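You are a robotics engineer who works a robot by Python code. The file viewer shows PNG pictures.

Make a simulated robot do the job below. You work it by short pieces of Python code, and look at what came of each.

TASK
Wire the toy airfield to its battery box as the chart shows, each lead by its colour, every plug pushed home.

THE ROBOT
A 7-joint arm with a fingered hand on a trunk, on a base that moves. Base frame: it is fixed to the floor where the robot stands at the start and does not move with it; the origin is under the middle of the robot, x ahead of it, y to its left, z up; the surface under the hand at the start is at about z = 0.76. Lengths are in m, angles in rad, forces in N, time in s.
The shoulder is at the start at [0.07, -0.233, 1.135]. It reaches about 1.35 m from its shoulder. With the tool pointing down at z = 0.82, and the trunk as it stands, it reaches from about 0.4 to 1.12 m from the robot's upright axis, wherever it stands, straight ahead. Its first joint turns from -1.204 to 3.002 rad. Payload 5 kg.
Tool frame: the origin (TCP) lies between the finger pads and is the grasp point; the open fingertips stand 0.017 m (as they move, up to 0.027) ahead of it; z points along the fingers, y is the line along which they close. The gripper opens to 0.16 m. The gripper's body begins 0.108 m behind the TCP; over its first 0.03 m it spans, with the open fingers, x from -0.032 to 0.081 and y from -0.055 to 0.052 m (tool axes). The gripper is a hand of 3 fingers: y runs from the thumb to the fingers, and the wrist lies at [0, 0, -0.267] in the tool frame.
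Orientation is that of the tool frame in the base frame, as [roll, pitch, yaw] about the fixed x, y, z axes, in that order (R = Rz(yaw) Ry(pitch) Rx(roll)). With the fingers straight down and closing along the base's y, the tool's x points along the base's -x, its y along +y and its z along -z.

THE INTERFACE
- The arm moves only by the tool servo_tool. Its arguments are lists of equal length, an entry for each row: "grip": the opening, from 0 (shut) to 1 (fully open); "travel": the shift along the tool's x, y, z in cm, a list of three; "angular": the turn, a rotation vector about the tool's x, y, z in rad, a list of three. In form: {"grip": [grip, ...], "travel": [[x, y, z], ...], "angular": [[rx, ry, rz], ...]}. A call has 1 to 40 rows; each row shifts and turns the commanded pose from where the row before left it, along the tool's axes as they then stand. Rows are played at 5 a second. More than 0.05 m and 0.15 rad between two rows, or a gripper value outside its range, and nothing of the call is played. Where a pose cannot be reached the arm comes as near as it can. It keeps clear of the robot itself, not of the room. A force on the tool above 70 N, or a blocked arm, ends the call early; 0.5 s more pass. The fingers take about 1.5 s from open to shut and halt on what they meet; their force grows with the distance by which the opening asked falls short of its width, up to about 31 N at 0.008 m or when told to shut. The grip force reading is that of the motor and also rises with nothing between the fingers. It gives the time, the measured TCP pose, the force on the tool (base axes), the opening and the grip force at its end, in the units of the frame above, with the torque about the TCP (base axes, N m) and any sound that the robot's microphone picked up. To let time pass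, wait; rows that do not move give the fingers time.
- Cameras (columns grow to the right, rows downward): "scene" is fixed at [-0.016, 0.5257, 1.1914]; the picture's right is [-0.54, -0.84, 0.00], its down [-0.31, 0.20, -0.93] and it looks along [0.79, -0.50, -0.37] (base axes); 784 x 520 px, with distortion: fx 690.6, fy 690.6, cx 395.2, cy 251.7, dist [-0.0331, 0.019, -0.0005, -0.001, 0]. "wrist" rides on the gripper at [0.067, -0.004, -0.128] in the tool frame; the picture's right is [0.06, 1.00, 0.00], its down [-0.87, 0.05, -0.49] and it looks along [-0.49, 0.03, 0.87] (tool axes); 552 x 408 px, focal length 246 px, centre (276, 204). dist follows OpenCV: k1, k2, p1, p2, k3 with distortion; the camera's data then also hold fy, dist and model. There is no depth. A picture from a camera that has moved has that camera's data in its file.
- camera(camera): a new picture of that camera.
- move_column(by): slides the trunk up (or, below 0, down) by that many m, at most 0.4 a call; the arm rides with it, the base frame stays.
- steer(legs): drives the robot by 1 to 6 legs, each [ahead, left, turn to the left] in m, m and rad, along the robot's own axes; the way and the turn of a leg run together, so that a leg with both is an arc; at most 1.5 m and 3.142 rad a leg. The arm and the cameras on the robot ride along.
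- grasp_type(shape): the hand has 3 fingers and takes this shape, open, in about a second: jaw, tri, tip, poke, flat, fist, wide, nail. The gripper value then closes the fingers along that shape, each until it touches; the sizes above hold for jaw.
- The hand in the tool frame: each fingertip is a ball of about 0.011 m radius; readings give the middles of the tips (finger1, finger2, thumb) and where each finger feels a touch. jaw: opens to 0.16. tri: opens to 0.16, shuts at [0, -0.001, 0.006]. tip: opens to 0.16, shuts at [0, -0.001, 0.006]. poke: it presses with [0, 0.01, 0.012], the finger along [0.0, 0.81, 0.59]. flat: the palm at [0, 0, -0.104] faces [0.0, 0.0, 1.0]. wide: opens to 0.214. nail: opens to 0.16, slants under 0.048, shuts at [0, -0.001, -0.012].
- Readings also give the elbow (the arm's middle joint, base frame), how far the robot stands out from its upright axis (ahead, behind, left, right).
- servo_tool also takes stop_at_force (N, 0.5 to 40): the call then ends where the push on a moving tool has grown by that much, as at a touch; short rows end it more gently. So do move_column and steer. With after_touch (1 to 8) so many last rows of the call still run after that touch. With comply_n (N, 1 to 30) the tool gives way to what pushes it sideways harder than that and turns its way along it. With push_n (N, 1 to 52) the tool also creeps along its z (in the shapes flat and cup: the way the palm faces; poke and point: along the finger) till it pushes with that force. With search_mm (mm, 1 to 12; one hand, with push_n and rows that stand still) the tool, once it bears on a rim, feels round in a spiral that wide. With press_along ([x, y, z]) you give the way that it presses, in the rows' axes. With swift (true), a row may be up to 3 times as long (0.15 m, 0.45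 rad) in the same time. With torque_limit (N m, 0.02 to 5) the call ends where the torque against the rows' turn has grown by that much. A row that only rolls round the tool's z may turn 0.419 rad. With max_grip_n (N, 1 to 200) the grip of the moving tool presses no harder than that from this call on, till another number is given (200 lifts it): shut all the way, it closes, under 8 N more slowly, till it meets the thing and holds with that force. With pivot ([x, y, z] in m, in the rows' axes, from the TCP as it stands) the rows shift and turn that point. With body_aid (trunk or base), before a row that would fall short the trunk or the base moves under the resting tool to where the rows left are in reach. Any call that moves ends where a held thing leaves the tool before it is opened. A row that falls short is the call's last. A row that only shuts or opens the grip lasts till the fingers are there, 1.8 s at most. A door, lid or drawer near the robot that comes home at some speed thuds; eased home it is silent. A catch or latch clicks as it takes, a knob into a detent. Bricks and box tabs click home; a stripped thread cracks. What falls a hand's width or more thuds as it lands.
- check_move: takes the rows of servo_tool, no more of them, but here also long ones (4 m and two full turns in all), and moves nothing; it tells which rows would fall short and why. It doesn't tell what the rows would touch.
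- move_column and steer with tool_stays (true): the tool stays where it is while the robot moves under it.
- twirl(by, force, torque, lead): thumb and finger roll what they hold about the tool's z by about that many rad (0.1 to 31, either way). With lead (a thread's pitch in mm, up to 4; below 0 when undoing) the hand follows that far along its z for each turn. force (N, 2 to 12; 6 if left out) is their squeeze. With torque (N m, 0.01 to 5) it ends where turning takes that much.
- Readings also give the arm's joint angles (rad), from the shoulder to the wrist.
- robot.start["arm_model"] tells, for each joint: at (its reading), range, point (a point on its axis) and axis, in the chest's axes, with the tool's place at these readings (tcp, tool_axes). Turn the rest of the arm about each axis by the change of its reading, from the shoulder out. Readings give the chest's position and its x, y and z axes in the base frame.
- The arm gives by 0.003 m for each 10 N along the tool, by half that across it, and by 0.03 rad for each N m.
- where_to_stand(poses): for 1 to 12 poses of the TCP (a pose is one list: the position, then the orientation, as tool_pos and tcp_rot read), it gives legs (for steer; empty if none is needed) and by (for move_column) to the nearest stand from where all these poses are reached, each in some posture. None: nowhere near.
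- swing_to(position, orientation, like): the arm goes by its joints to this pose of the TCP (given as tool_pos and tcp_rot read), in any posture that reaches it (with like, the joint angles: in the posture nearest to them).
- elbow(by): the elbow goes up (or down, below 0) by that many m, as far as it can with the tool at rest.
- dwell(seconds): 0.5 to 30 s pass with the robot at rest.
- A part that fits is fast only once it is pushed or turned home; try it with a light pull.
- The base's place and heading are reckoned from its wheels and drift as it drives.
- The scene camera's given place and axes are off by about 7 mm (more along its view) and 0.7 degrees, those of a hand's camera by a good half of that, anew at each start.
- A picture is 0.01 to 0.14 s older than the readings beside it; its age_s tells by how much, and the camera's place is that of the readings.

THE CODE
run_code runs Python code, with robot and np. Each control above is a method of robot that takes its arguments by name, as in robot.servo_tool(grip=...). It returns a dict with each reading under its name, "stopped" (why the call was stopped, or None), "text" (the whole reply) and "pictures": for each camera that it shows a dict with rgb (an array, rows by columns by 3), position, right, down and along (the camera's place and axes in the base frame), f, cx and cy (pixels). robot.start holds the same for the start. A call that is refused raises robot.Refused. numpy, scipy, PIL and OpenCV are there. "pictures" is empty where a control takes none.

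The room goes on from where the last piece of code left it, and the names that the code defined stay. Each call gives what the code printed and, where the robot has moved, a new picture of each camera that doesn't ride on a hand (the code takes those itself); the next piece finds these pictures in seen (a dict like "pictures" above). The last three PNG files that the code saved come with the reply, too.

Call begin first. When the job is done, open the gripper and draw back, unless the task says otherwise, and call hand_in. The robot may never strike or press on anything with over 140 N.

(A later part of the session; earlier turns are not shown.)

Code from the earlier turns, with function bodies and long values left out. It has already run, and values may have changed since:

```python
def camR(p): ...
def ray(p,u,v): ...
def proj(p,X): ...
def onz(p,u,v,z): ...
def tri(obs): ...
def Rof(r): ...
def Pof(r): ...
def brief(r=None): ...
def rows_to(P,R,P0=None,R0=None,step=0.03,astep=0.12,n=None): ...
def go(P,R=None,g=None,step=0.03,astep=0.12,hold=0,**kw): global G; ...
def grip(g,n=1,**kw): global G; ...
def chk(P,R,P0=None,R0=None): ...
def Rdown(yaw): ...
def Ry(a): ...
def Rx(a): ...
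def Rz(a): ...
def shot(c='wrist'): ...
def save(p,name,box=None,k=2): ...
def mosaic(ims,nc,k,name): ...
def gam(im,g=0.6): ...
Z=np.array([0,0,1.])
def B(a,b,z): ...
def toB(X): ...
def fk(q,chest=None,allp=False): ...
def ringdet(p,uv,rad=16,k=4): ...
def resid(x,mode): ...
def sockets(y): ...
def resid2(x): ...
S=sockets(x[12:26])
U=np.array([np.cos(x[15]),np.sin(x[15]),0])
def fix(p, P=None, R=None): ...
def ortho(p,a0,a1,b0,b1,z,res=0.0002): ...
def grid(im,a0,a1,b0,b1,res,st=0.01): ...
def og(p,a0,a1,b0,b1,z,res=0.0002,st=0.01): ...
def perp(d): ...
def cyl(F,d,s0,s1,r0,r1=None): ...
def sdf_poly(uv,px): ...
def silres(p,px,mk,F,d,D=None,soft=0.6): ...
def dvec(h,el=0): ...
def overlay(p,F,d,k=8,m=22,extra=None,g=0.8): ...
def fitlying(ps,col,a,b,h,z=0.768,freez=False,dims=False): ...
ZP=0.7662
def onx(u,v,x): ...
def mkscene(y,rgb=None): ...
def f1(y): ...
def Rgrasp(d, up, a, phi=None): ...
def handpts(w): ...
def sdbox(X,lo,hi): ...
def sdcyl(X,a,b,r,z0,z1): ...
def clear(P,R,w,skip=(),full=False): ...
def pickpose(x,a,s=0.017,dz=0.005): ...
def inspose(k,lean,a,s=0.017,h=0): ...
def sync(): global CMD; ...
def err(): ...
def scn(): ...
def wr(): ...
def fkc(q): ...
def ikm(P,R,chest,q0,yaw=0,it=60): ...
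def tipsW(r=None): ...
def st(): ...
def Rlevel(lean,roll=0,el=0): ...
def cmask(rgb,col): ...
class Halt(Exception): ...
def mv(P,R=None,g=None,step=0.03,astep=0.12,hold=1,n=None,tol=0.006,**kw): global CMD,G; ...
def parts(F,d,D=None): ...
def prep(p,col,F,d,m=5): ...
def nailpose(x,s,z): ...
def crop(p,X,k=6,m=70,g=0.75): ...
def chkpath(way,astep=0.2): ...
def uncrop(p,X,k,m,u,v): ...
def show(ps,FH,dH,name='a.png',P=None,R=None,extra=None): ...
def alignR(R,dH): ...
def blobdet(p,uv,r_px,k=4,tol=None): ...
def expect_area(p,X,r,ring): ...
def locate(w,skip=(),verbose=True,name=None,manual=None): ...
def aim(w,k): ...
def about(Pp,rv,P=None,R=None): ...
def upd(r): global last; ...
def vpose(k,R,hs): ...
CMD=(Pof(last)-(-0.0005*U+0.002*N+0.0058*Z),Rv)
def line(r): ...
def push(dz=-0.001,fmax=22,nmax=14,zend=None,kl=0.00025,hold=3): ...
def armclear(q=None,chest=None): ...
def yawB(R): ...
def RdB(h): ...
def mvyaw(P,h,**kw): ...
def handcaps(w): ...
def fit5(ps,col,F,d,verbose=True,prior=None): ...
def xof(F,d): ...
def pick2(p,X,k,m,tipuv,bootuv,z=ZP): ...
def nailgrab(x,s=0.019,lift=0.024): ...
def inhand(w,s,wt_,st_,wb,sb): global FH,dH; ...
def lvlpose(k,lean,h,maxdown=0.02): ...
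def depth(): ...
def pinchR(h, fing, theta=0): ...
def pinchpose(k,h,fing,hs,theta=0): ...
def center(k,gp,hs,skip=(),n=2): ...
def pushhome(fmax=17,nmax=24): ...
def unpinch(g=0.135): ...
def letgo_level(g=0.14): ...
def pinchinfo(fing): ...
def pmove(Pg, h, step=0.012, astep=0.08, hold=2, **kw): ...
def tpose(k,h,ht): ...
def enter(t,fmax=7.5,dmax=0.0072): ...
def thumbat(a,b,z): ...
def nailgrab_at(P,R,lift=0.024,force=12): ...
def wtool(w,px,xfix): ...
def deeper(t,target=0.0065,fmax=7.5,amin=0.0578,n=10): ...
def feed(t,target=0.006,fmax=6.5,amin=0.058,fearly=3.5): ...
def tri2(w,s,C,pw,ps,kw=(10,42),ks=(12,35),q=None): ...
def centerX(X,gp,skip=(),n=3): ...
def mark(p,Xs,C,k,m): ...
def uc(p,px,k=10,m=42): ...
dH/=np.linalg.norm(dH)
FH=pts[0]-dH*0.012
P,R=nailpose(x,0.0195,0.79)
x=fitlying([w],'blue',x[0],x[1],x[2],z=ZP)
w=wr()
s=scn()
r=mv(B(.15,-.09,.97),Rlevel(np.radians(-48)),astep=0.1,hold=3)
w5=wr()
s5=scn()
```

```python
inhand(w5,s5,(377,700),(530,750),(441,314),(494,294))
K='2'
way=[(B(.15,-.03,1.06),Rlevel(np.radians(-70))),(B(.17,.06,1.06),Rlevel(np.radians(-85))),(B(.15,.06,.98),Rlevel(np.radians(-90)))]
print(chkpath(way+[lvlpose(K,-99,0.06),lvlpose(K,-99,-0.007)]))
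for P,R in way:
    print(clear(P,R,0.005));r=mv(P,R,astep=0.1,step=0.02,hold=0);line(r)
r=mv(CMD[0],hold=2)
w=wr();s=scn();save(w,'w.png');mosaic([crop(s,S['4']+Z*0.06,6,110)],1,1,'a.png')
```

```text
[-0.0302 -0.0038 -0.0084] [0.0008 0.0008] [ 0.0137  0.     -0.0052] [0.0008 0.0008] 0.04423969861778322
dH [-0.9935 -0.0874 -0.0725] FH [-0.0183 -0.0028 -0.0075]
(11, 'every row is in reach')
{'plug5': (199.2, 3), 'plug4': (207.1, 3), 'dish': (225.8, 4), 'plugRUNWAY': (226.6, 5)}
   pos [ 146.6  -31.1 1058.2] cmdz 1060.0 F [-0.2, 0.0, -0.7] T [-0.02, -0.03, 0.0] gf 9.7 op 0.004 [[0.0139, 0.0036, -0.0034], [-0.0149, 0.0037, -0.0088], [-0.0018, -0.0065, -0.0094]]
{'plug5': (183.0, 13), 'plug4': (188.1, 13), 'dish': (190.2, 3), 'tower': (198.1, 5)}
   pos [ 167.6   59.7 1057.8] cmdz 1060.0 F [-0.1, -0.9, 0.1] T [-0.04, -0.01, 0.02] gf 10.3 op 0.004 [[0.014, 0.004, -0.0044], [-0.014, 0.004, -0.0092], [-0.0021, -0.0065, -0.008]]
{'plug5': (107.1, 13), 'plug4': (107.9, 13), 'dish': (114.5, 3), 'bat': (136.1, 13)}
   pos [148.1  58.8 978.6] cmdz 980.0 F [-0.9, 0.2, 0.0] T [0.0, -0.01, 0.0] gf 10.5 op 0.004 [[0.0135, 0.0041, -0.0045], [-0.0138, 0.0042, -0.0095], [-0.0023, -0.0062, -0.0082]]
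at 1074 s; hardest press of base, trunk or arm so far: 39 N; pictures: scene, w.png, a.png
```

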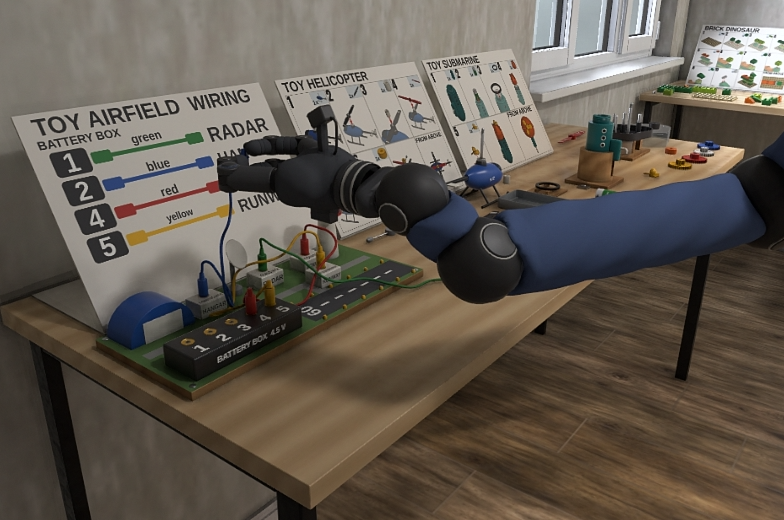

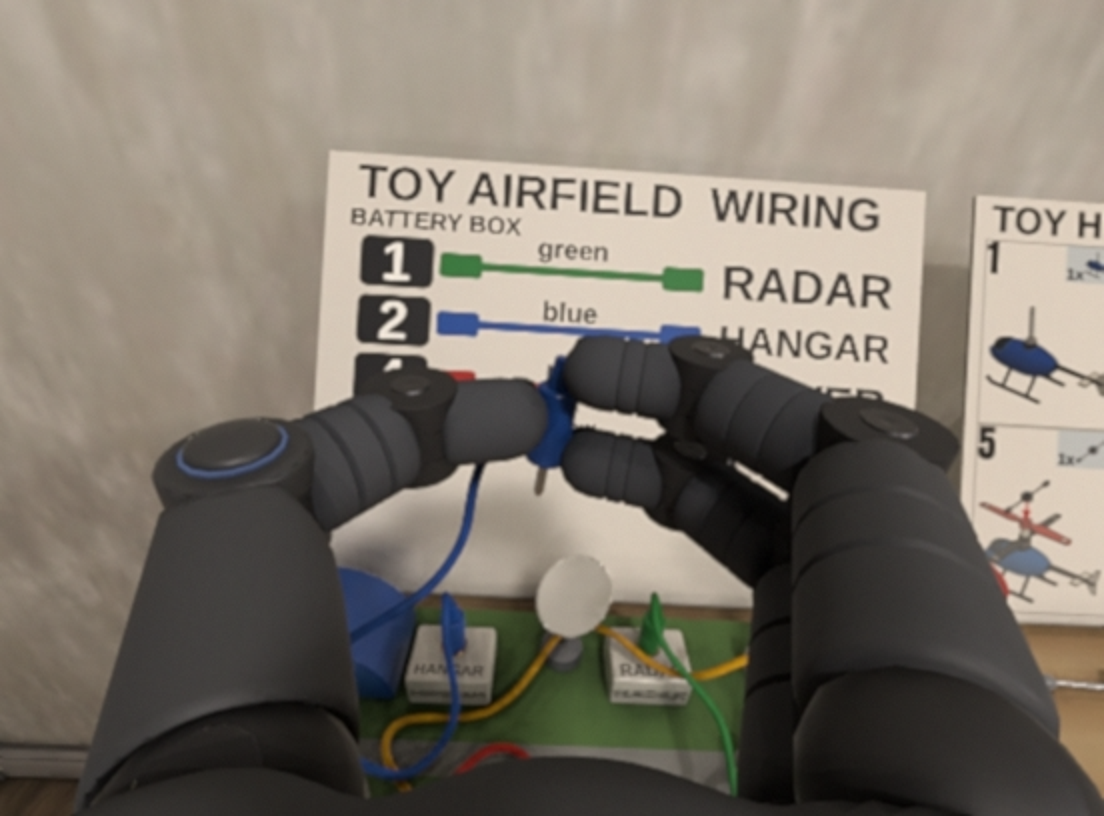

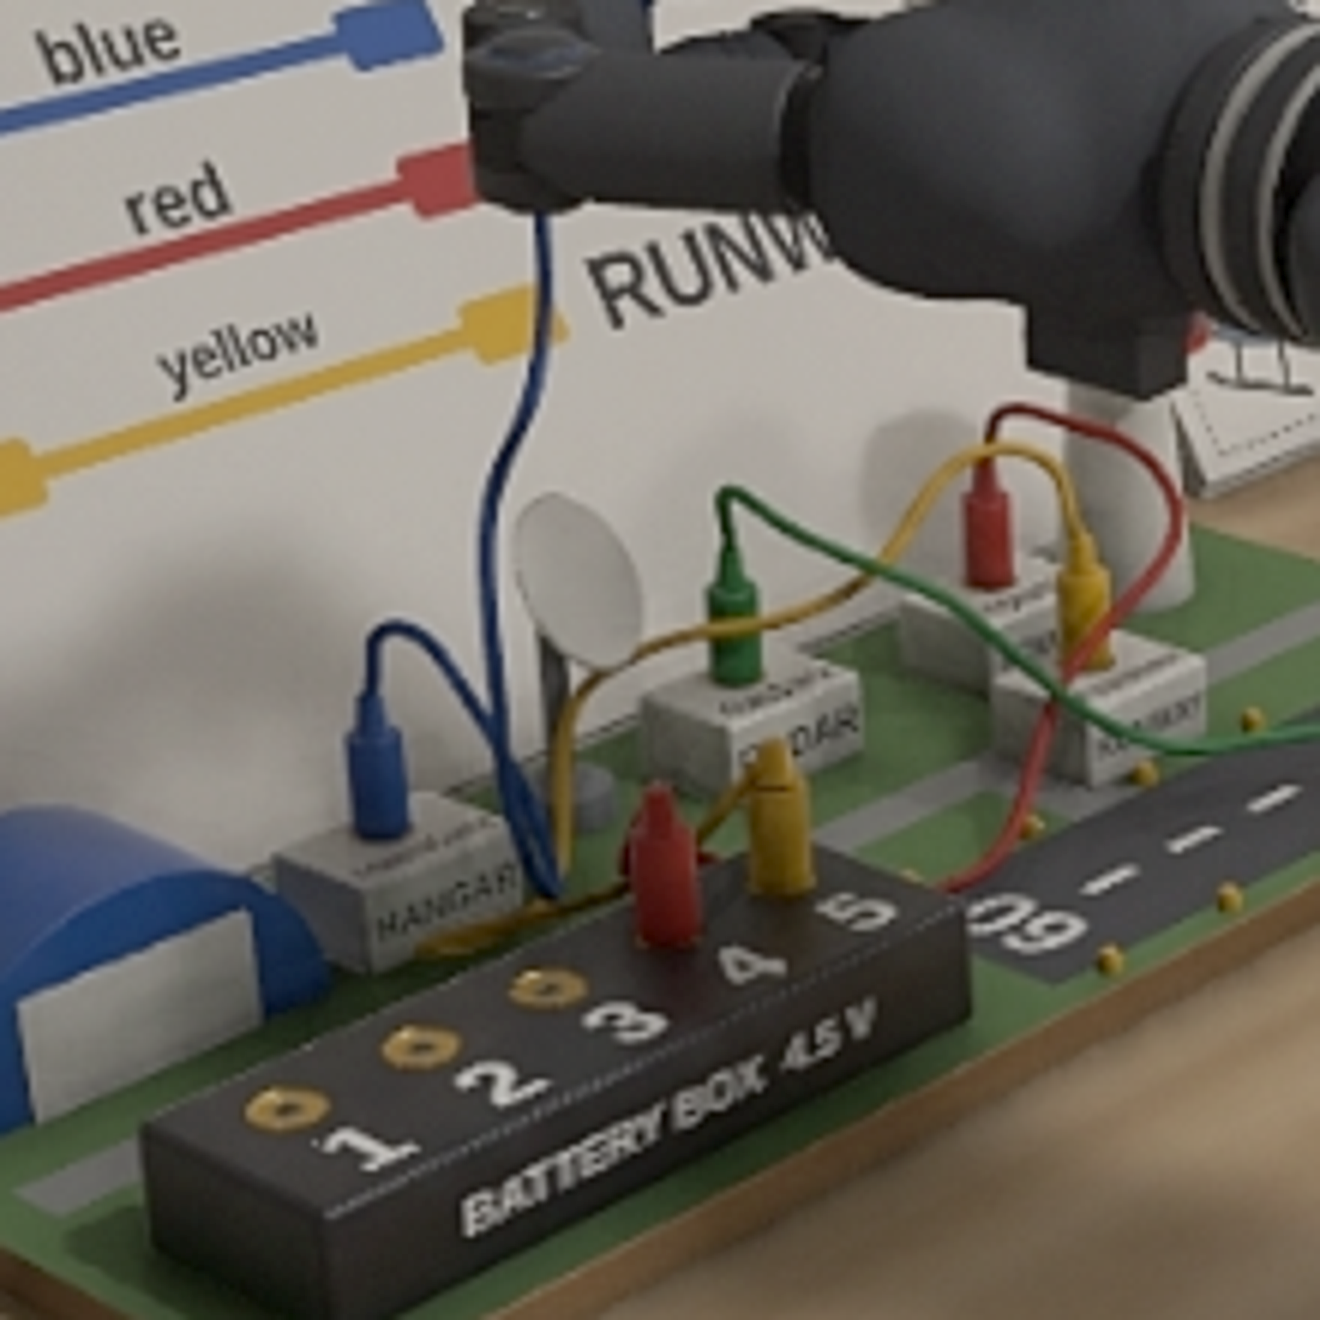

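```python
way=[(B(.11,.06,.935),Rlevel(np.radians(-95))),(B(.06,.04,.905),Rlevel(np.radians(-99)))]
for P,R in way:
    print(clear(P,R,0.005));r=mv(P,R,astep=0.1,step=0.012,hold=0,stop_at_force=4);line(r)
s1=scn()
P1,R1=lvlpose(K,-99,0.05,0.035)
r=mv(P1,R1,step=0.01,hold=3,stop_at_force=4);line(r);print(armclear())
w=wr();s=scn();q=locate(w);t=aim(q,K);show([q,s],FH,dH,extra=[S[K],S['1'],S['3']]);save(w,'w.png');mosaic([crop(s1,S['2']+Z*0.04,4,100),crop(s,S['2']+Z*0.04,4,100)],2,1,'b.png')
```

```text
{'plug5': (69.2, 5), 'plug4': (71.7, 13), 'dish': (82.9, 4), 'bat': (91.0, 13)}
   pos [107.9  58.8 932.2] cmdz 935.0 F [-0.5, 0.0, 0.7] T [0.01, 0.01, -0.01] gf 9.8 op 0.004 [[0.0141, 0.003, -0.004], [-0.0158, 0.004, -0.0087], [-0.0013, -0.0055, -0.008]]
{'plug4': (36.1, 4), 'plug5': (41.4, 5), 'bat': (66.4, 13), 'hangar': (72.6, 3)}
   pos [ 58.5  41.4 902.7] cmdz 905.0 F [-0.5, 0.5, 0.4] T [0.0, -0.01, 0.0] gf 10.0 op 0.004 [[0.0138, 0.0032, -0.0035], [-0.0149, 0.0043, -0.0086], [-0.0024, -0.0062, -0.0088]]
   pos [ 34.1   6.5 883. ] cmdz 885.2 F [-0.19, 0.23, -0.16] T [-0.03, 0.0, -0.03] gf 9.5 op 0.004 [[0.0141, 0.0044, -0.0039], [-0.0148, 0.0039, -0.0074], [-0.0027, -0.0055, -0.0088]]
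([np.float64(0.1267), np.float64(0.1115), np.float64(0.116)], array([-0.02 , -0.346,  0.837]), array([-0.01 , -0.26 ,  0.875]))
   locate d(a,b,z)mm [0.5 0.8 0.3] rot [-0.0011 -0.0003 -0.    ] [('1', 1.1, [0.2, -0.7]), ('2', 1.3, [-0.1, 0.3]), ('3', 1.3, [-0.1, 0.1]), ('L20', np.float64(1.15), [0.3, -0.2]), ('L31', np.float64(1.11), [-0.1, -0.1]), ('L41', np.float64(0.85), [0.0, 0.2])]
   tip-socket (a,b,z) mm [-0.9  0.7 47.9] tilt [-0.004 -0.035]
at 1082 s; hardest press of base, trunk or arm so far: 39 N; pictures: scene, a.png, w.png, b.png
```

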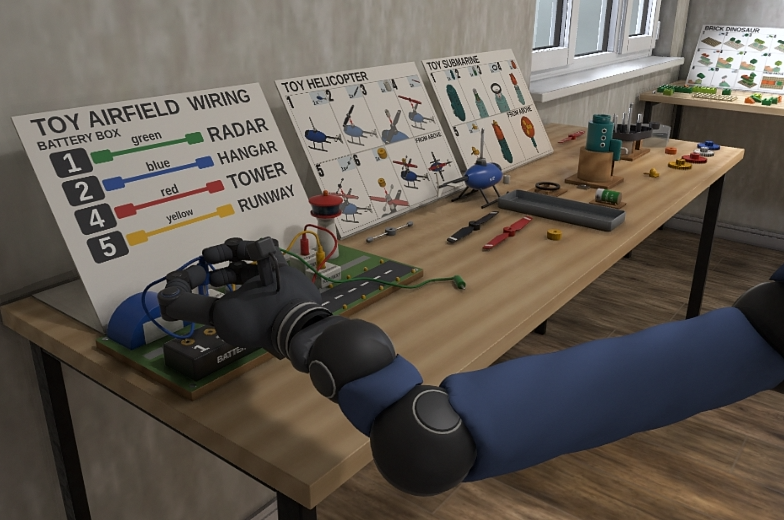

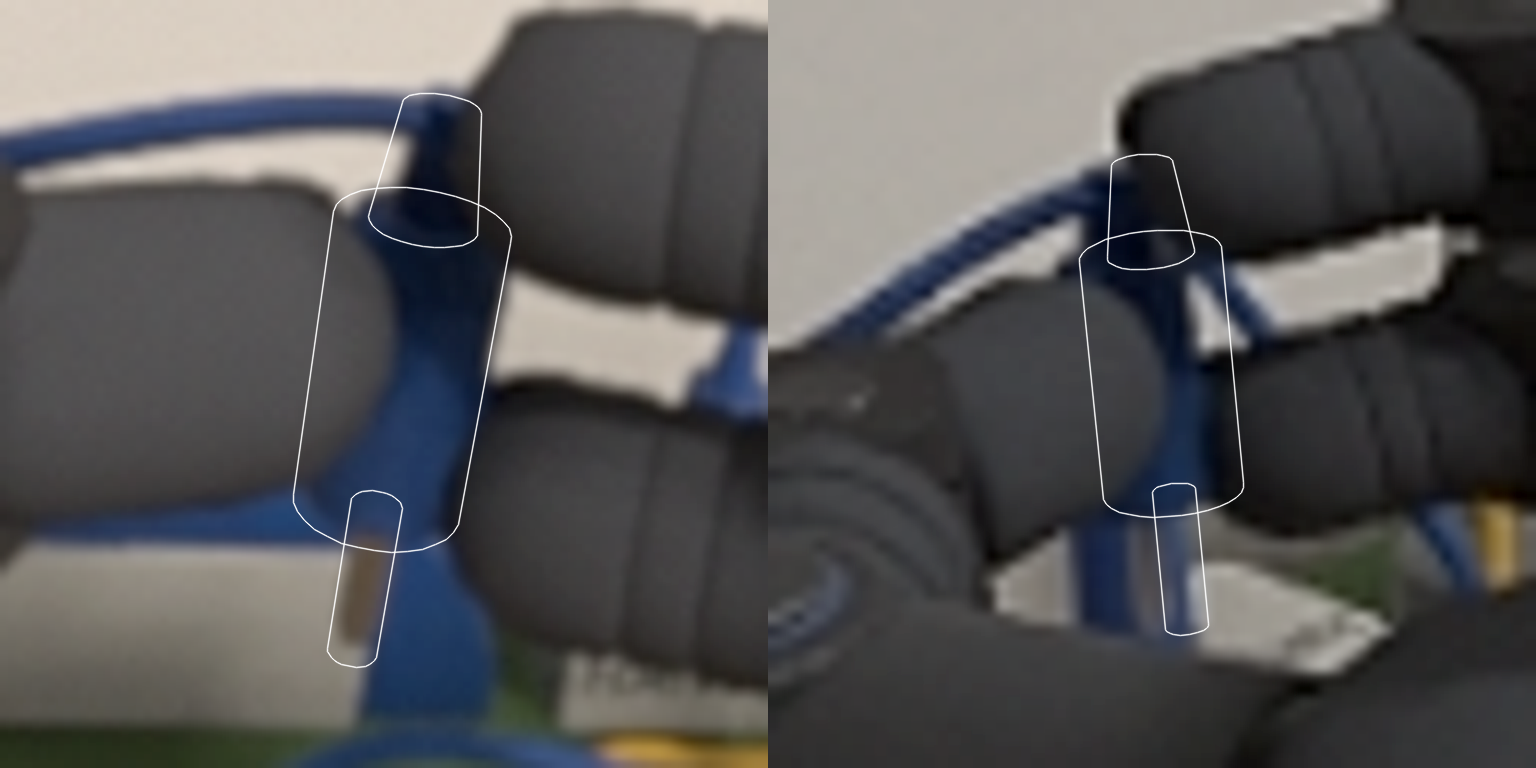

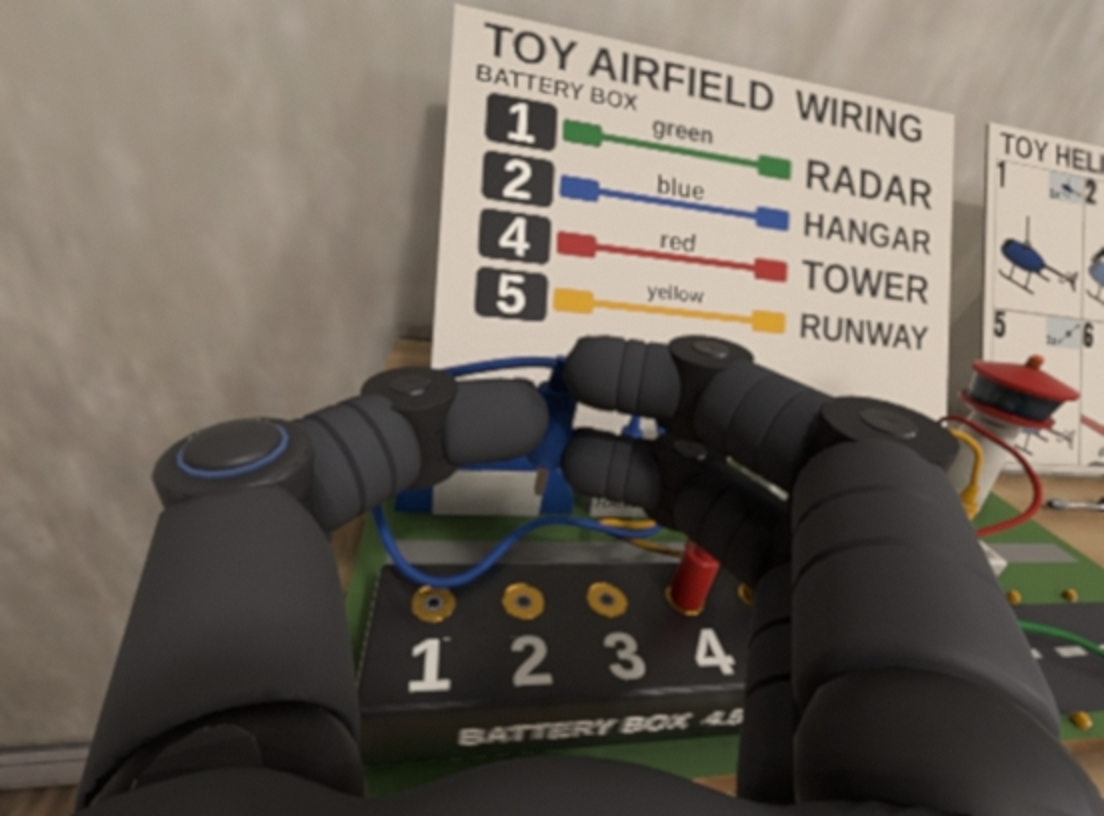

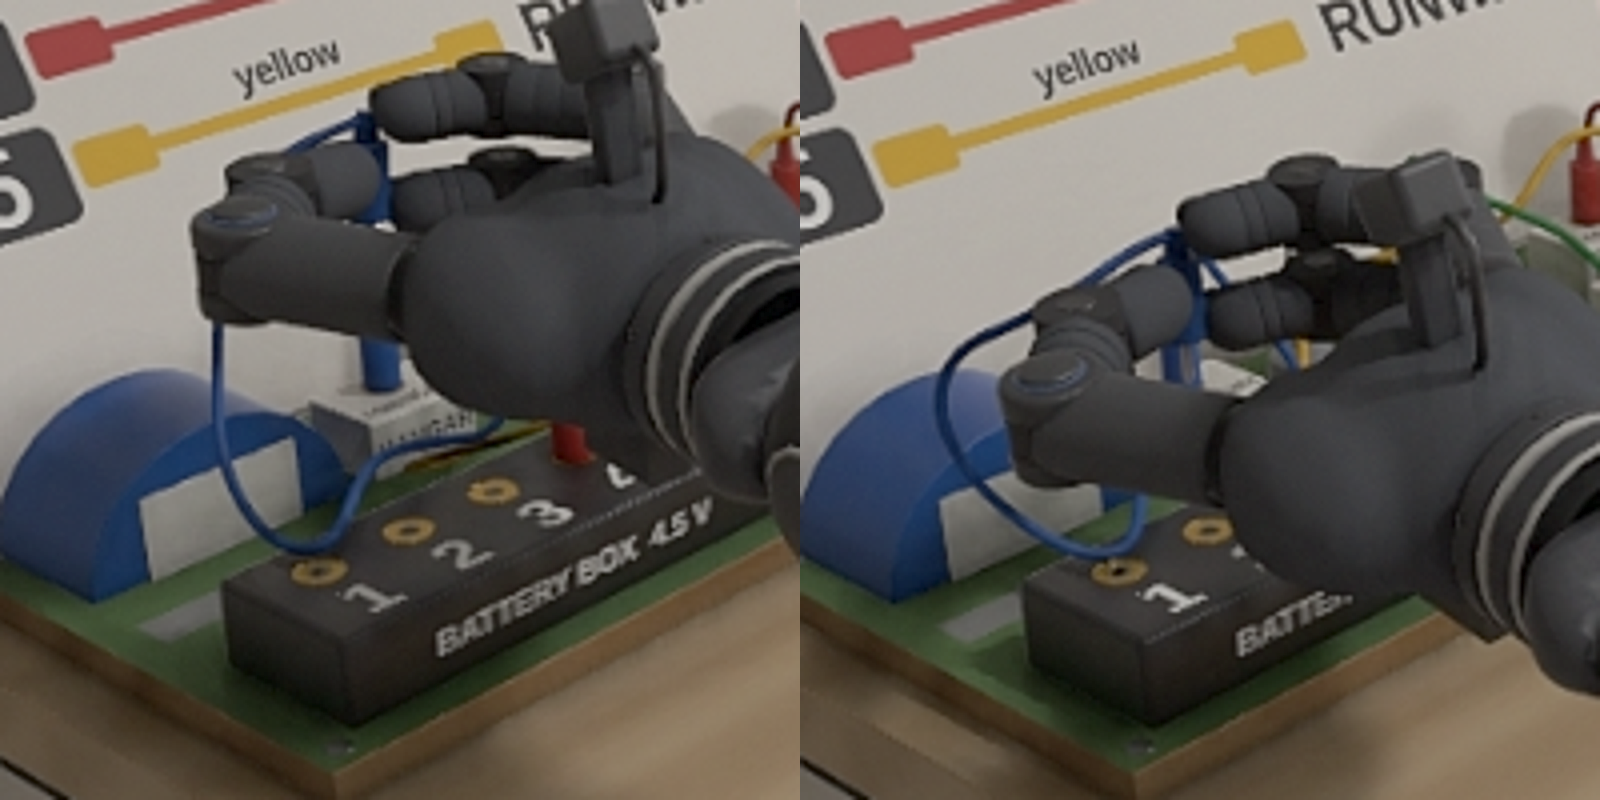

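```python
way=[(B(.05,.01,1.03),Rlevel(np.radians(-92))),(B(.20,.04,1.05),Rlevel(np.radians(-80))),(B(.30,.05,.985),Rlevel(np.radians(-75))),(B(.27,.05,.945),Rlevel(np.radians(-75))),(B(.20,.045,.925),Rlevel(np.radians(-82)))]
print(chkpath(way))
ims=[]
for P,R in way:
    print(np.linalg.norm(P-S['HANGAR']-Z*0.035).round(3),clear(P,R,0.005));r=mv(P,R,astep=0.1,step=0.02,hold=1);line(r);ims.append(crop(scn(),S['5']+Z*0.06,3,130))
mosaic(ims[1:],2,1,'b.png');w=wr();save(w,'w.png')
```

```text
(11, 'every row is in reach')
0.227 {'plug4': (161.6, 4), 'plug5': (165.5, 4), 'hangar': (174.1, 13), 'bat': (195.9, 13)}
   pos [  48.6    9.5 1026.1] cmdz 1030.0 F [0.9, -0.3, -0.1] T [-0.02, -0.02, 0.0] gf 10.5 op 0.004 [[0.0142, 0.0039, -0.0041], [-0.0151, 0.0034, -0.0081], [-0.0014, -0.0065, -0.0078]]
0.249 {'tower': (181.7, 5), 'plug5': (188.3, 13), 'dish': (191.1, 3), 'plugRUNWAY': (192.3, 4)}
   pos [ 198.1   38.7 1048.5] cmdz 1050.0 F [-0.1, 0.2, -0.5] T [-0.03, -0.01, -0.02] gf 10.2 op 0.0041 [[0.0139, 0.0039, -0.003], [-0.0147, 0.0047, -0.0088], [-0.0027, -0.0064, -0.0077]]
0.257 {'tower': (90.5, 4), 'plugRUNWAY': (132.3, 3), 'plugTOWER': (139.2, 3), 'boxRUNWAY': (167.8, 3)}
   pos [296.7  49.5 985.2] cmdz 985.0 F [-0.8, -0.2, -0.2] T [0.0, -0.01, -0.04] gf 10.1 op 0.0041 [[0.014, 0.0037, -0.0039], [-0.0147, 0.0037, -0.0086], [-0.0032, -0.0062, -0.0071]]
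0.21 {'tower': (64.6, 4), 'plugRUNWAY': (86.9, 3), 'plugTOWER': (102.6, 3), 'plugRADAR': (125.4, 3)}
   pos [268.8  51.1 945.1] cmdz 945.0 F [-0.1, -0.5, 0.4] T [0.03, 0.02, 0.0] gf 10.7 op 0.0041 [[0.0141, 0.0037, -0.0036], [-0.0157, 0.0039, -0.0082], [-0.0033, -0.0058, -0.0067]]
0.148 {'plugRUNWAY': (71.1, 4), 'plug5': (71.2, 8), 'plug4': (83.0, 8), 'dish': (85.7, 3)}
   pos [199.5  44.8 922.3] cmdz 925.0 F [0.3, 0.3, 0.0] T [-0.03, -0.02, 0.05] gf 9.8 op 0.0041 [[0.0138, 0.0038, -0.0041], [-0.015, 0.0047, -0.0083], [-0.0034, -0.006, -0.0073]]
at 1090 s; hardest press of base, trunk or arm so far: 39 N; pictures: scene, b.png, w.png
```

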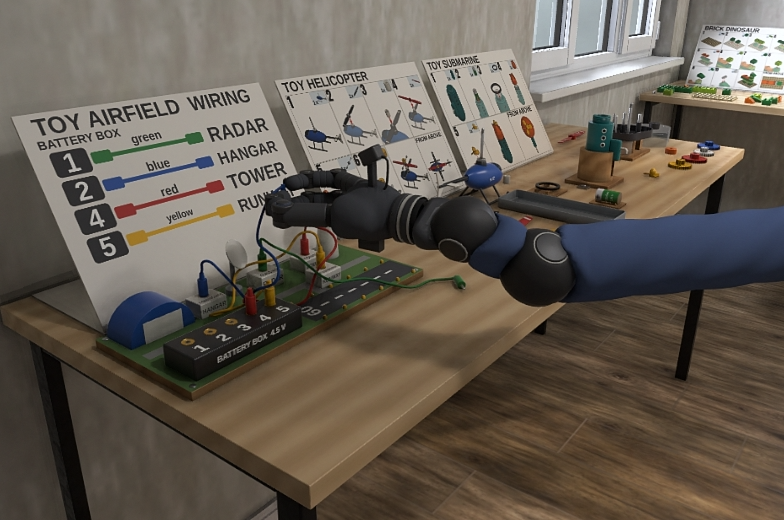

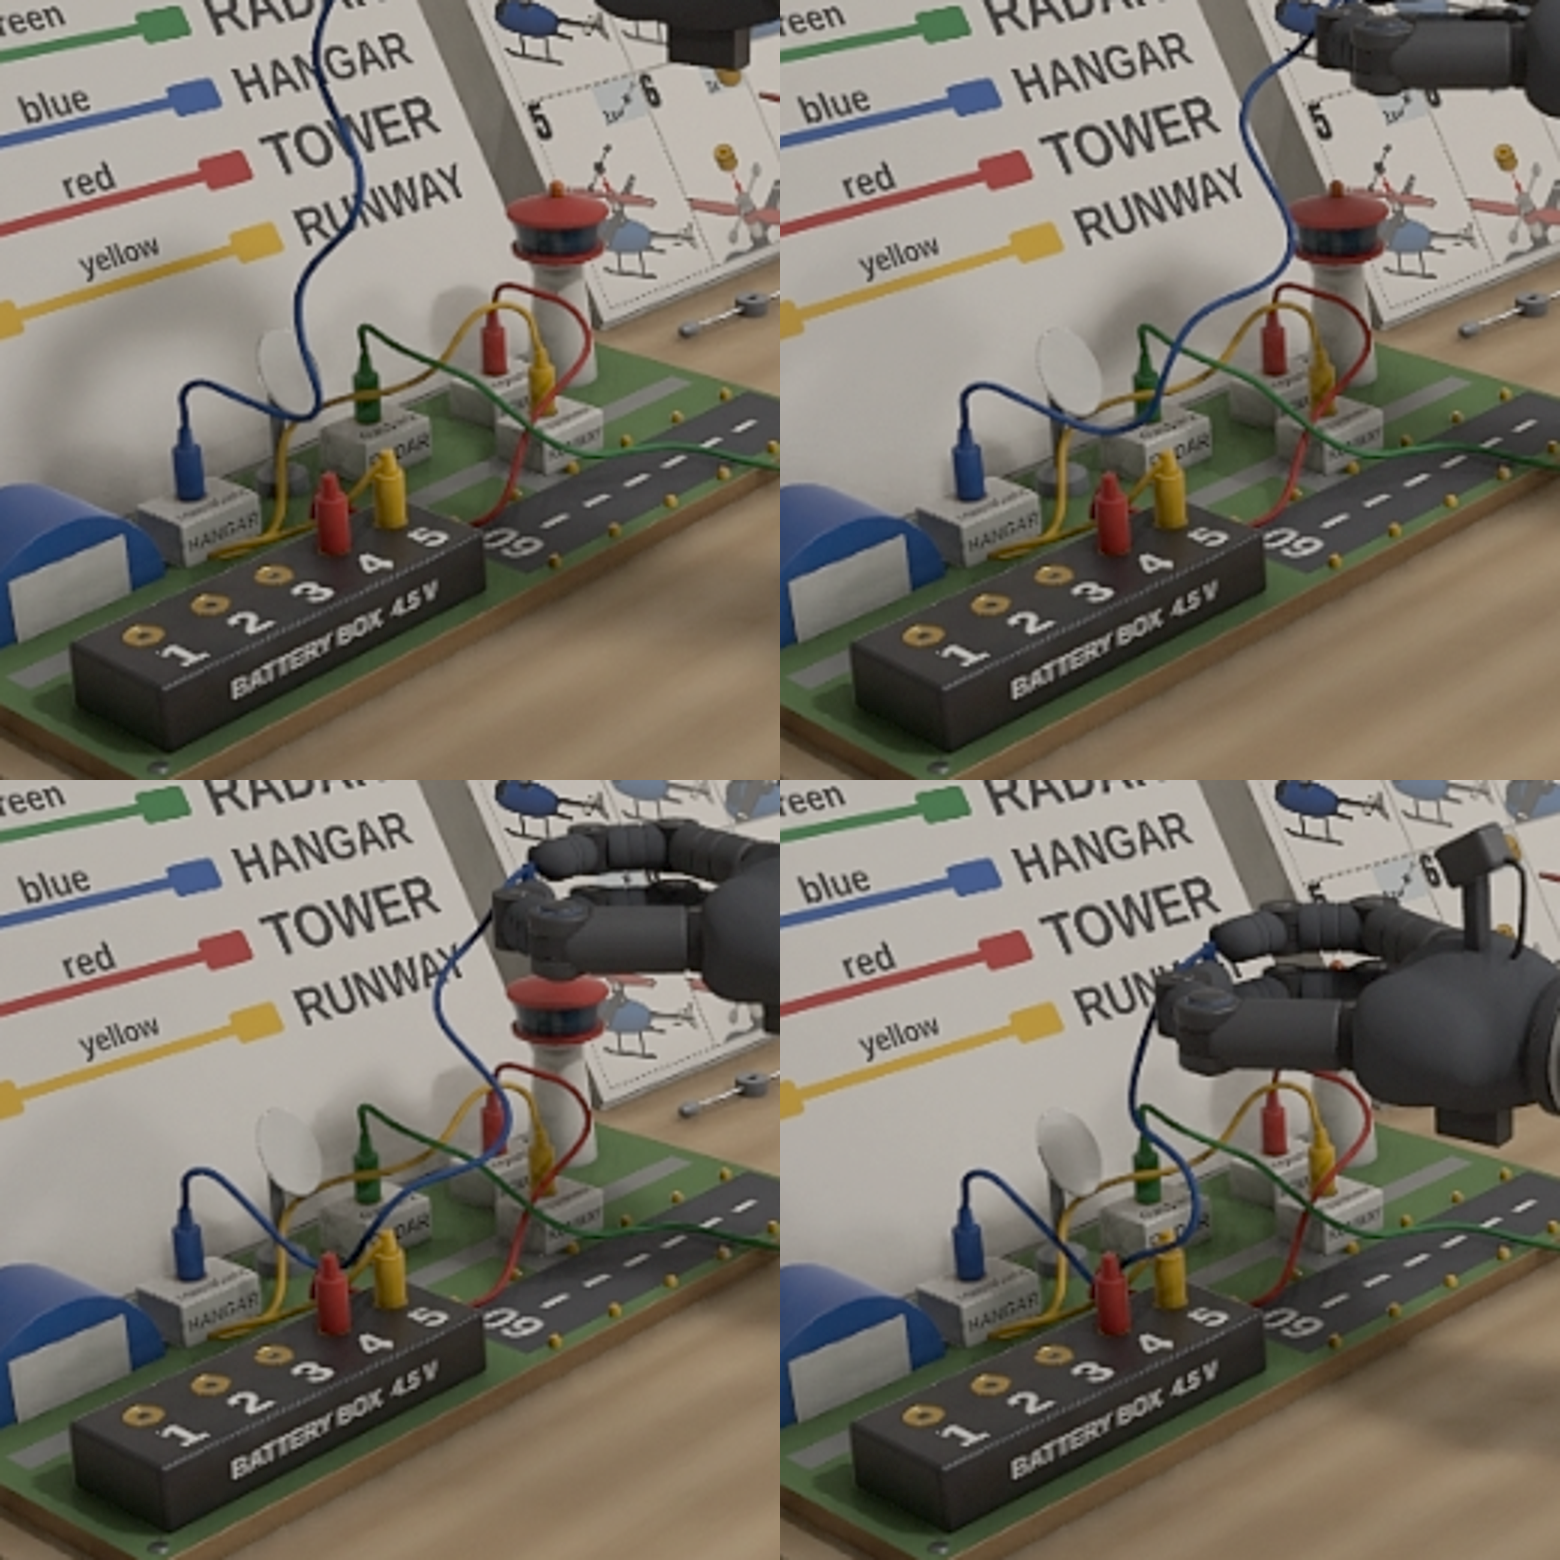

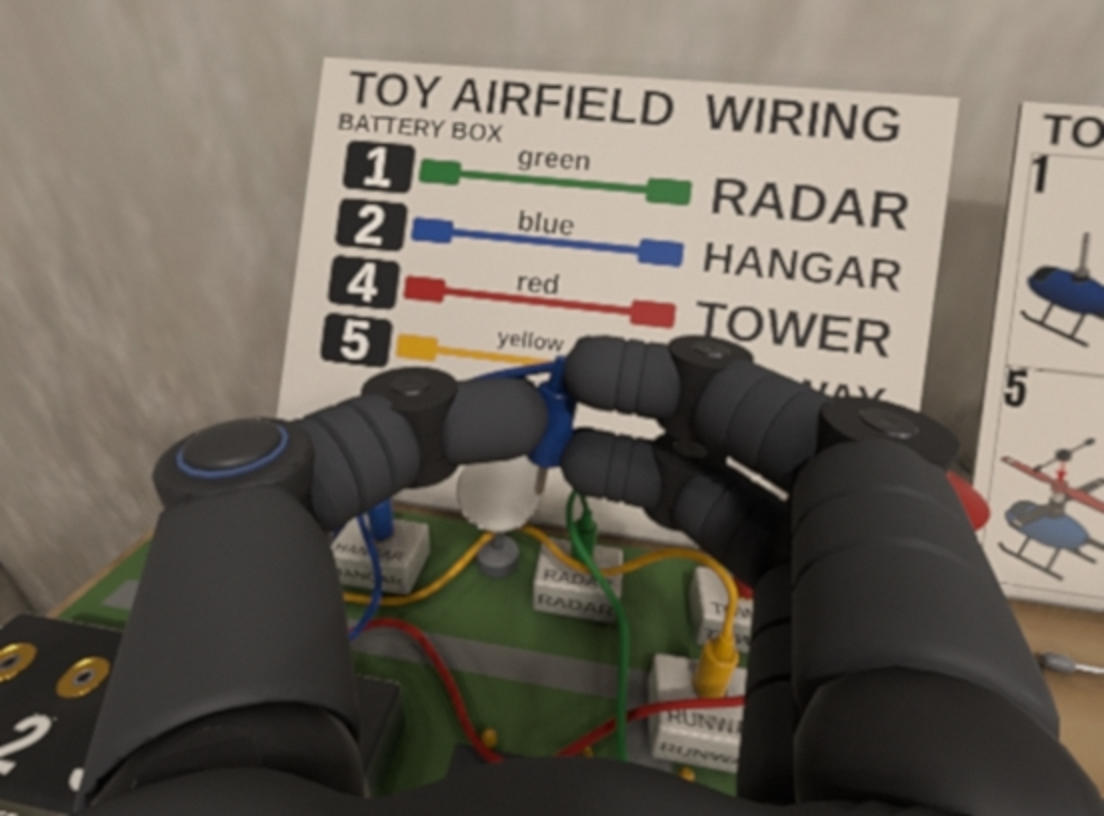

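```python
way=[(B(.27,.04,1.0),Rlevel(np.radians(-75))),(B(.335,.01,.93),Rlevel(np.radians(-70))),(B(.31,-.04,.88),Rlevel(np.radians(-72))),(B(.24,-.09,.865),Rlevel(np.radians(-78)))]
print(chkpath(way))
ims=[]
for P,R in way:
    print(np.linalg.norm(P-S['HANGAR']-Z*0.035).round(3),clear(P,R,0.005));r=mv(P,R,astep=0.1,step=0.02,hold=1);line(r);print(armclear()[0]);ims.append(crop(scn(),S['5']+Z*0.03+U*0.03,3,130))
mosaic(ims,2,1,'b.png');w=wr();save(w,'w.png')
```

```text
(8, 'every row is in reach')
0.247 {'tower': (113.2, 4), 'plugRUNWAY': (142.2, 3), 'plugTOWER': (155.7, 4), 'plug5': (171.6, 8)}
   pos [267.4  39.9 999.3] cmdz 1000.0 F [-0.1, 0.6, 0.1] T [0.02, 0.0, 0.0] gf 10.1 op 0.0041 [[0.0147, 0.004, -0.0027], [-0.0153, 0.0036, -0.008], [-0.0032, -0.0066, -0.0071]]
[np.float64(0.2161), np.float64(0.2161), np.float64(0.2418)]
0.27 {'tower': (76.8, 3), 'plugRUNWAY': (108.4, 6), 'table': (125.3, 11), 'boxRUNWAY': (125.8, 3)}
   pos [332.6  10.2 929.5] cmdz 930.0 F [-0.3, -0.1, 0.1] T [-0.04, -0.02, 0.02] gf 9.8 op 0.0041 [[0.0145, 0.0039, -0.0031], [-0.015, 0.0039, -0.0081], [-0.0028, -0.0056, -0.0067]]
[np.float64(0.1767), np.float64(0.1693), np.float64(0.1724)]
0.257 {'table': (75.3, 11), 'board': (81.5, 4), 'boxRUNWAY': (95.5, 3), 'plugRUNWAY': (99.8, 3)}
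   pos [307.5 -38.8 879.3] cmdz 880.0 F [-0.5, 0.2, -0.8] T [0.0, 0.01, -0.02] gf 10.4 op 0.0041 [[0.0133, 0.0041, -0.0022], [-0.0159, 0.0044, -0.0083], [-0.0033, -0.0068, -0.0067]]
[np.float64(0.1725), np.float64(0.1327), np.float64(0.123)]
0.239 {'table': (60.3, 11), 'board': (83.8, 3), 'bat': (106.7, 7), 'boxRUNWAY': (124.8, 3)}
   pos [239.1 -91.2 864.3] cmdz 865.0 F [0.3, 0.7, 0.6] T [-0.02, 0.02, 0.02] gf 10.1 op 0.0041 [[0.0147, 0.0034, -0.0029], [-0.0151, 0.004, -0.0073], [-0.0029, -0.0056, -0.0074]]
[np.float64(0.2118), np.float64(0.1532), np.float64(0.1209)]
at 1096 s; hardest press of base, trunk or arm so far: 39 N; pictures: scene, b.png, w.png
```

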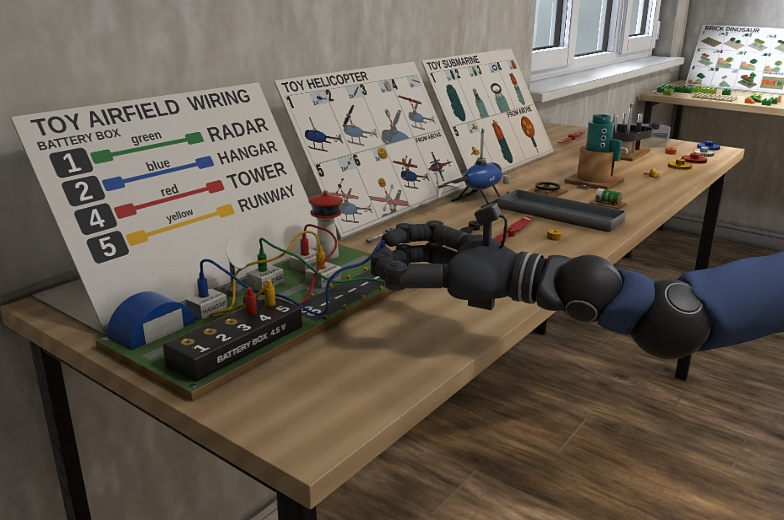

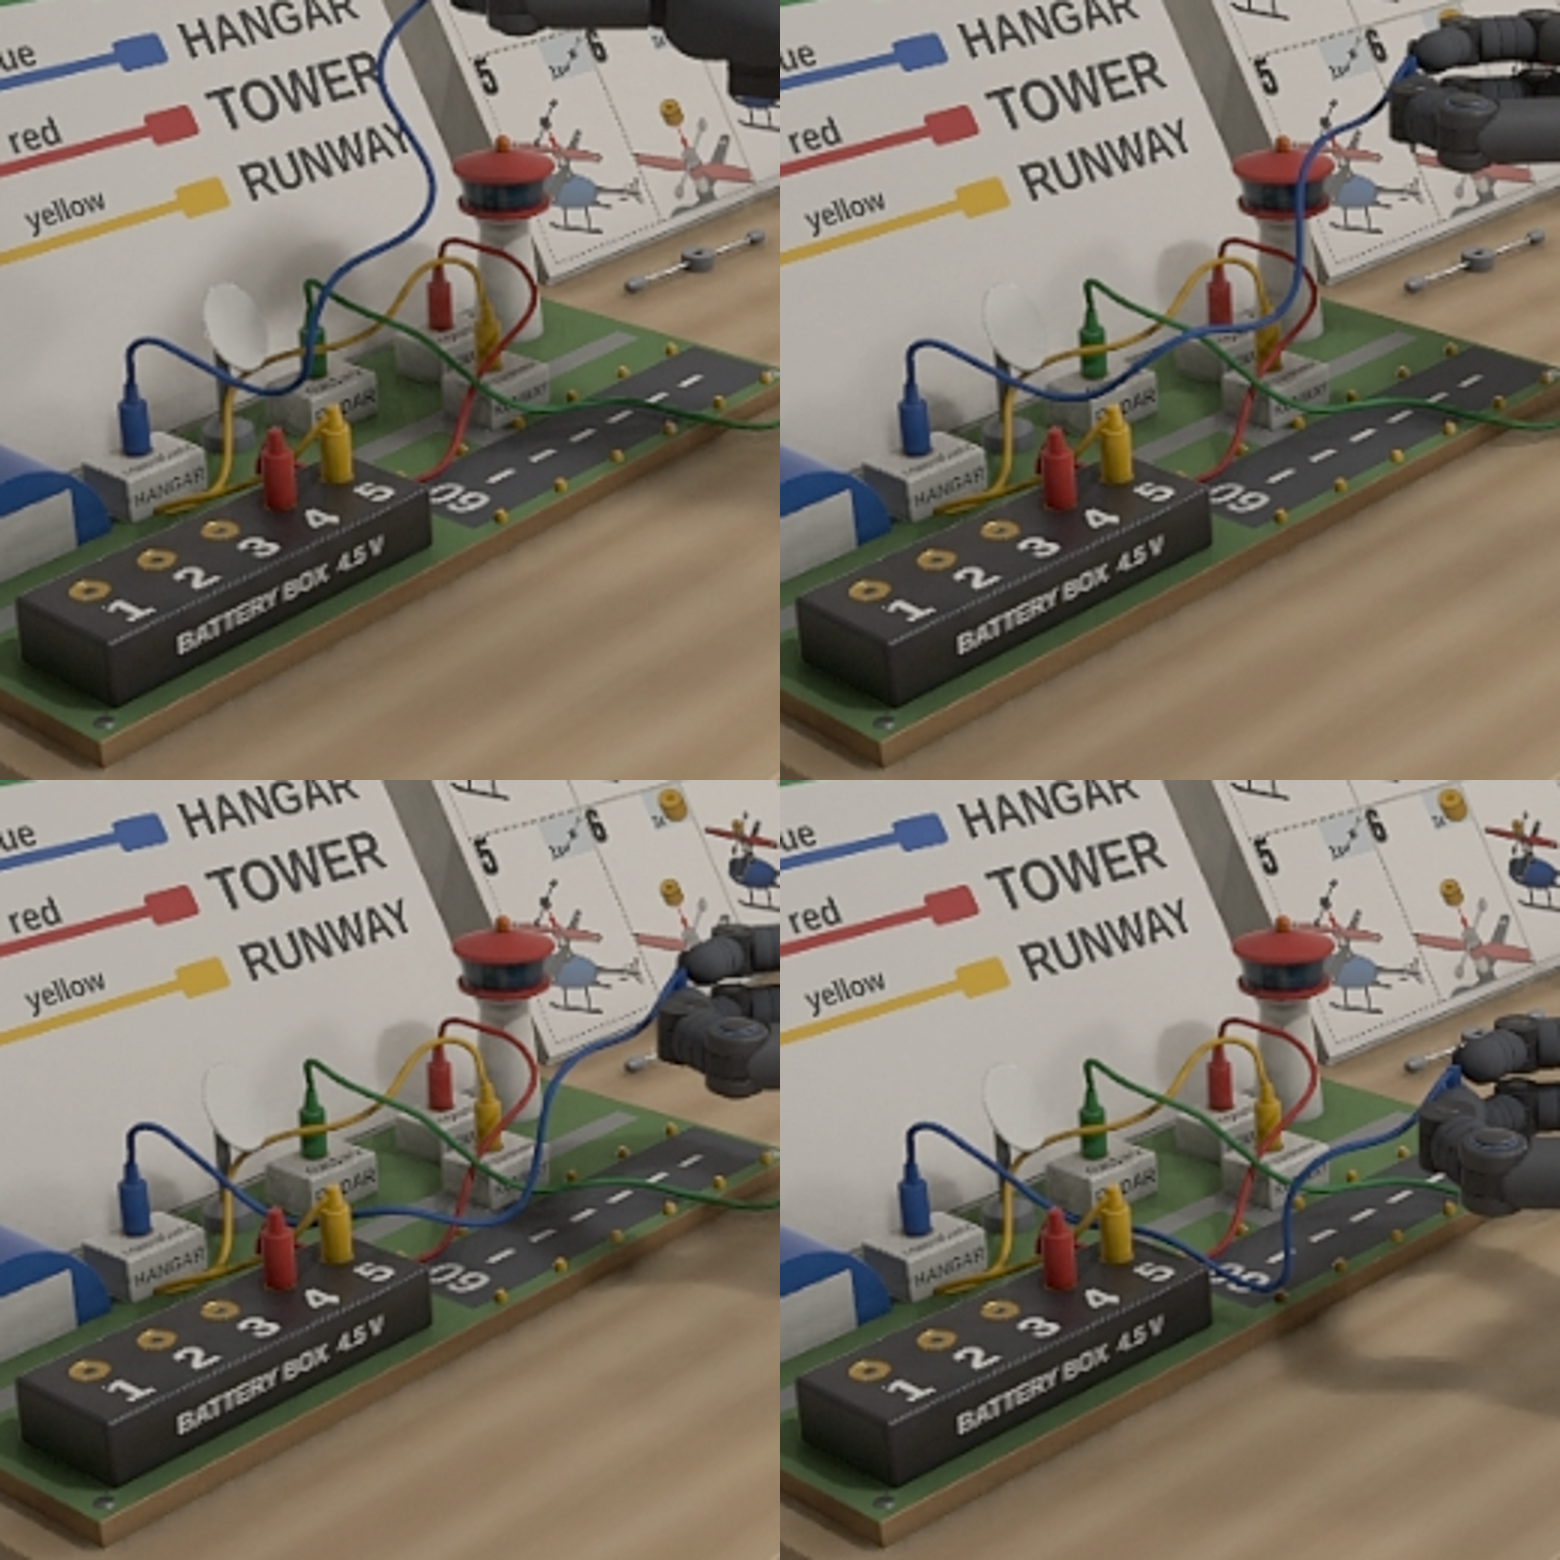

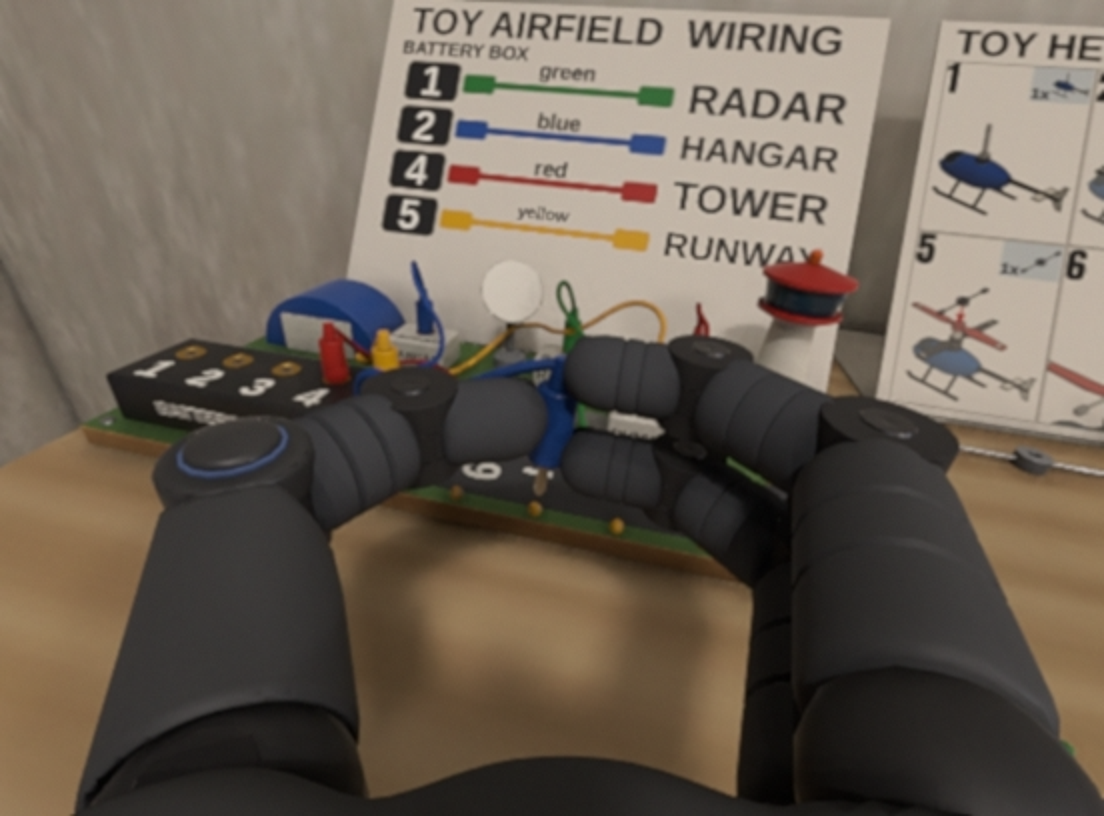

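```python
P1,R1=lvlpose(K,-99,0.04,0.035)
way=[(B(.16,-.12,.865),Rlevel(np.radians(-80))),(B(.06,-.10,.865),Rlevel(np.radians(-85))),(B(.0,-.03,.875),Rlevel(np.radians(-92))),(P1,R1)]
print(chkpath(way))
ims=[]
for P,R in way:
    print(clear(P,R,0.005));r=mv(P,R,astep=0.1,step=0.016,hold=1);line(r);print(armclear()[0]);ims.append(crop(scn(),S['4']+Z*0.03,3,130))
r=mv(P1,R1,hold=1)
mosaic(ims,2,1,'b.png');w=wr();save(w,'w.png');s=scn();q=locate(w,skip=['3']);t=aim(q,K);show([q,s],FH,dH,extra=[S[K],S['1'],S['3']])
```

```text
(7, 'every row is in reach')
{'table': (62.3, 13), 'bat': (98.4, 3), 'board': (103.4, 3), 'plug5': (123.9, 6)}
   pos [ 159.  -119.   861.9] cmdz 865.0 F [-0.3, 0.7, 0.9] T [-0.02, 0.0, 0.0] gf 9.8 op 0.0041 [[0.0138, 0.0038, -0.0037], [-0.0142, 0.0039, -0.008], [-0.0028, -0.0056, -0.0071]]
[np.float64(0.2387), np.float64(0.1748), np.float64(0.1357)]
{'table': (60.4, 11), 'bat': (78.7, 3), 'board': (90.8, 3), 'plug4': (99.6, 3)}
   pos [  57.5 -100.8  864.5] cmdz 865.0 F [-0.5, 0.1, -0.7] T [0.0, 0.03, 0.03] gf 9.8 op 0.0041 [[0.0141, 0.0032, -0.0043], [-0.0148, 0.0039, -0.0086], [-0.003, -0.0055, -0.0057]]
[np.float64(0.2262), np.float64(0.1634), np.float64(0.127)]
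{'bat': (48.7, 4), 'plug4': (67.3, 4), 'table': (70.3, 11), 'board': (76.7, 4)}
   pos [ -1.5 -30.9 871.4] cmdz 875.0 F [0.0, -0.2, 0.1] T [0.01, 0.01, 0.01] gf 10.3 op 0.0041 [[0.013, 0.0043, -0.0041], [-0.0144, 0.0039, -0.0079], [-0.003, -0.006, -0.0057]]
[np.float64(0.1676), np.float64(0.1273), np.float64(0.1149)]
{'plug4': (25.3, 4), 'bat': (49.3, 4), 'plug5': (51.0, 4), 'table': (61.5, 11)}
   pos [ 33.2   6.9 872.6] cmdz 875.2 F [-0.1, -1.2, 0.6] T [0.01, -0.02, -0.01] gf 9.8 op 0.0041 [[0.0126, 0.0041, -0.0022], [-0.0152, 0.0044, -0.0079], [-0.0029, -0.0058, -0.0059]]
[np.float64(0.1286), np.float64(0.1051), np.float64(0.1064)]
   locate d(a,b,z)mm [-0.1 -0.1  0.3] rot [-0.0004 -0.0001  0.0001] [('1', 1.27, [-0.0, -0.1]), ('2', 1.27, [0.0, 0.1]), ('L31', np.float64(1.0), [-0.1, 0.0]), ('L41', np.float64(0.91), [0.1, -0.0])]
   tip-socket (a,b,z) mm [-1.6  0.3 37.8] tilt [ 0.001 -0.035]
at 1103 s; hardest press of base, trunk or arm so far: 39 N; pictures: scene, b.png, w.png, a.png
```

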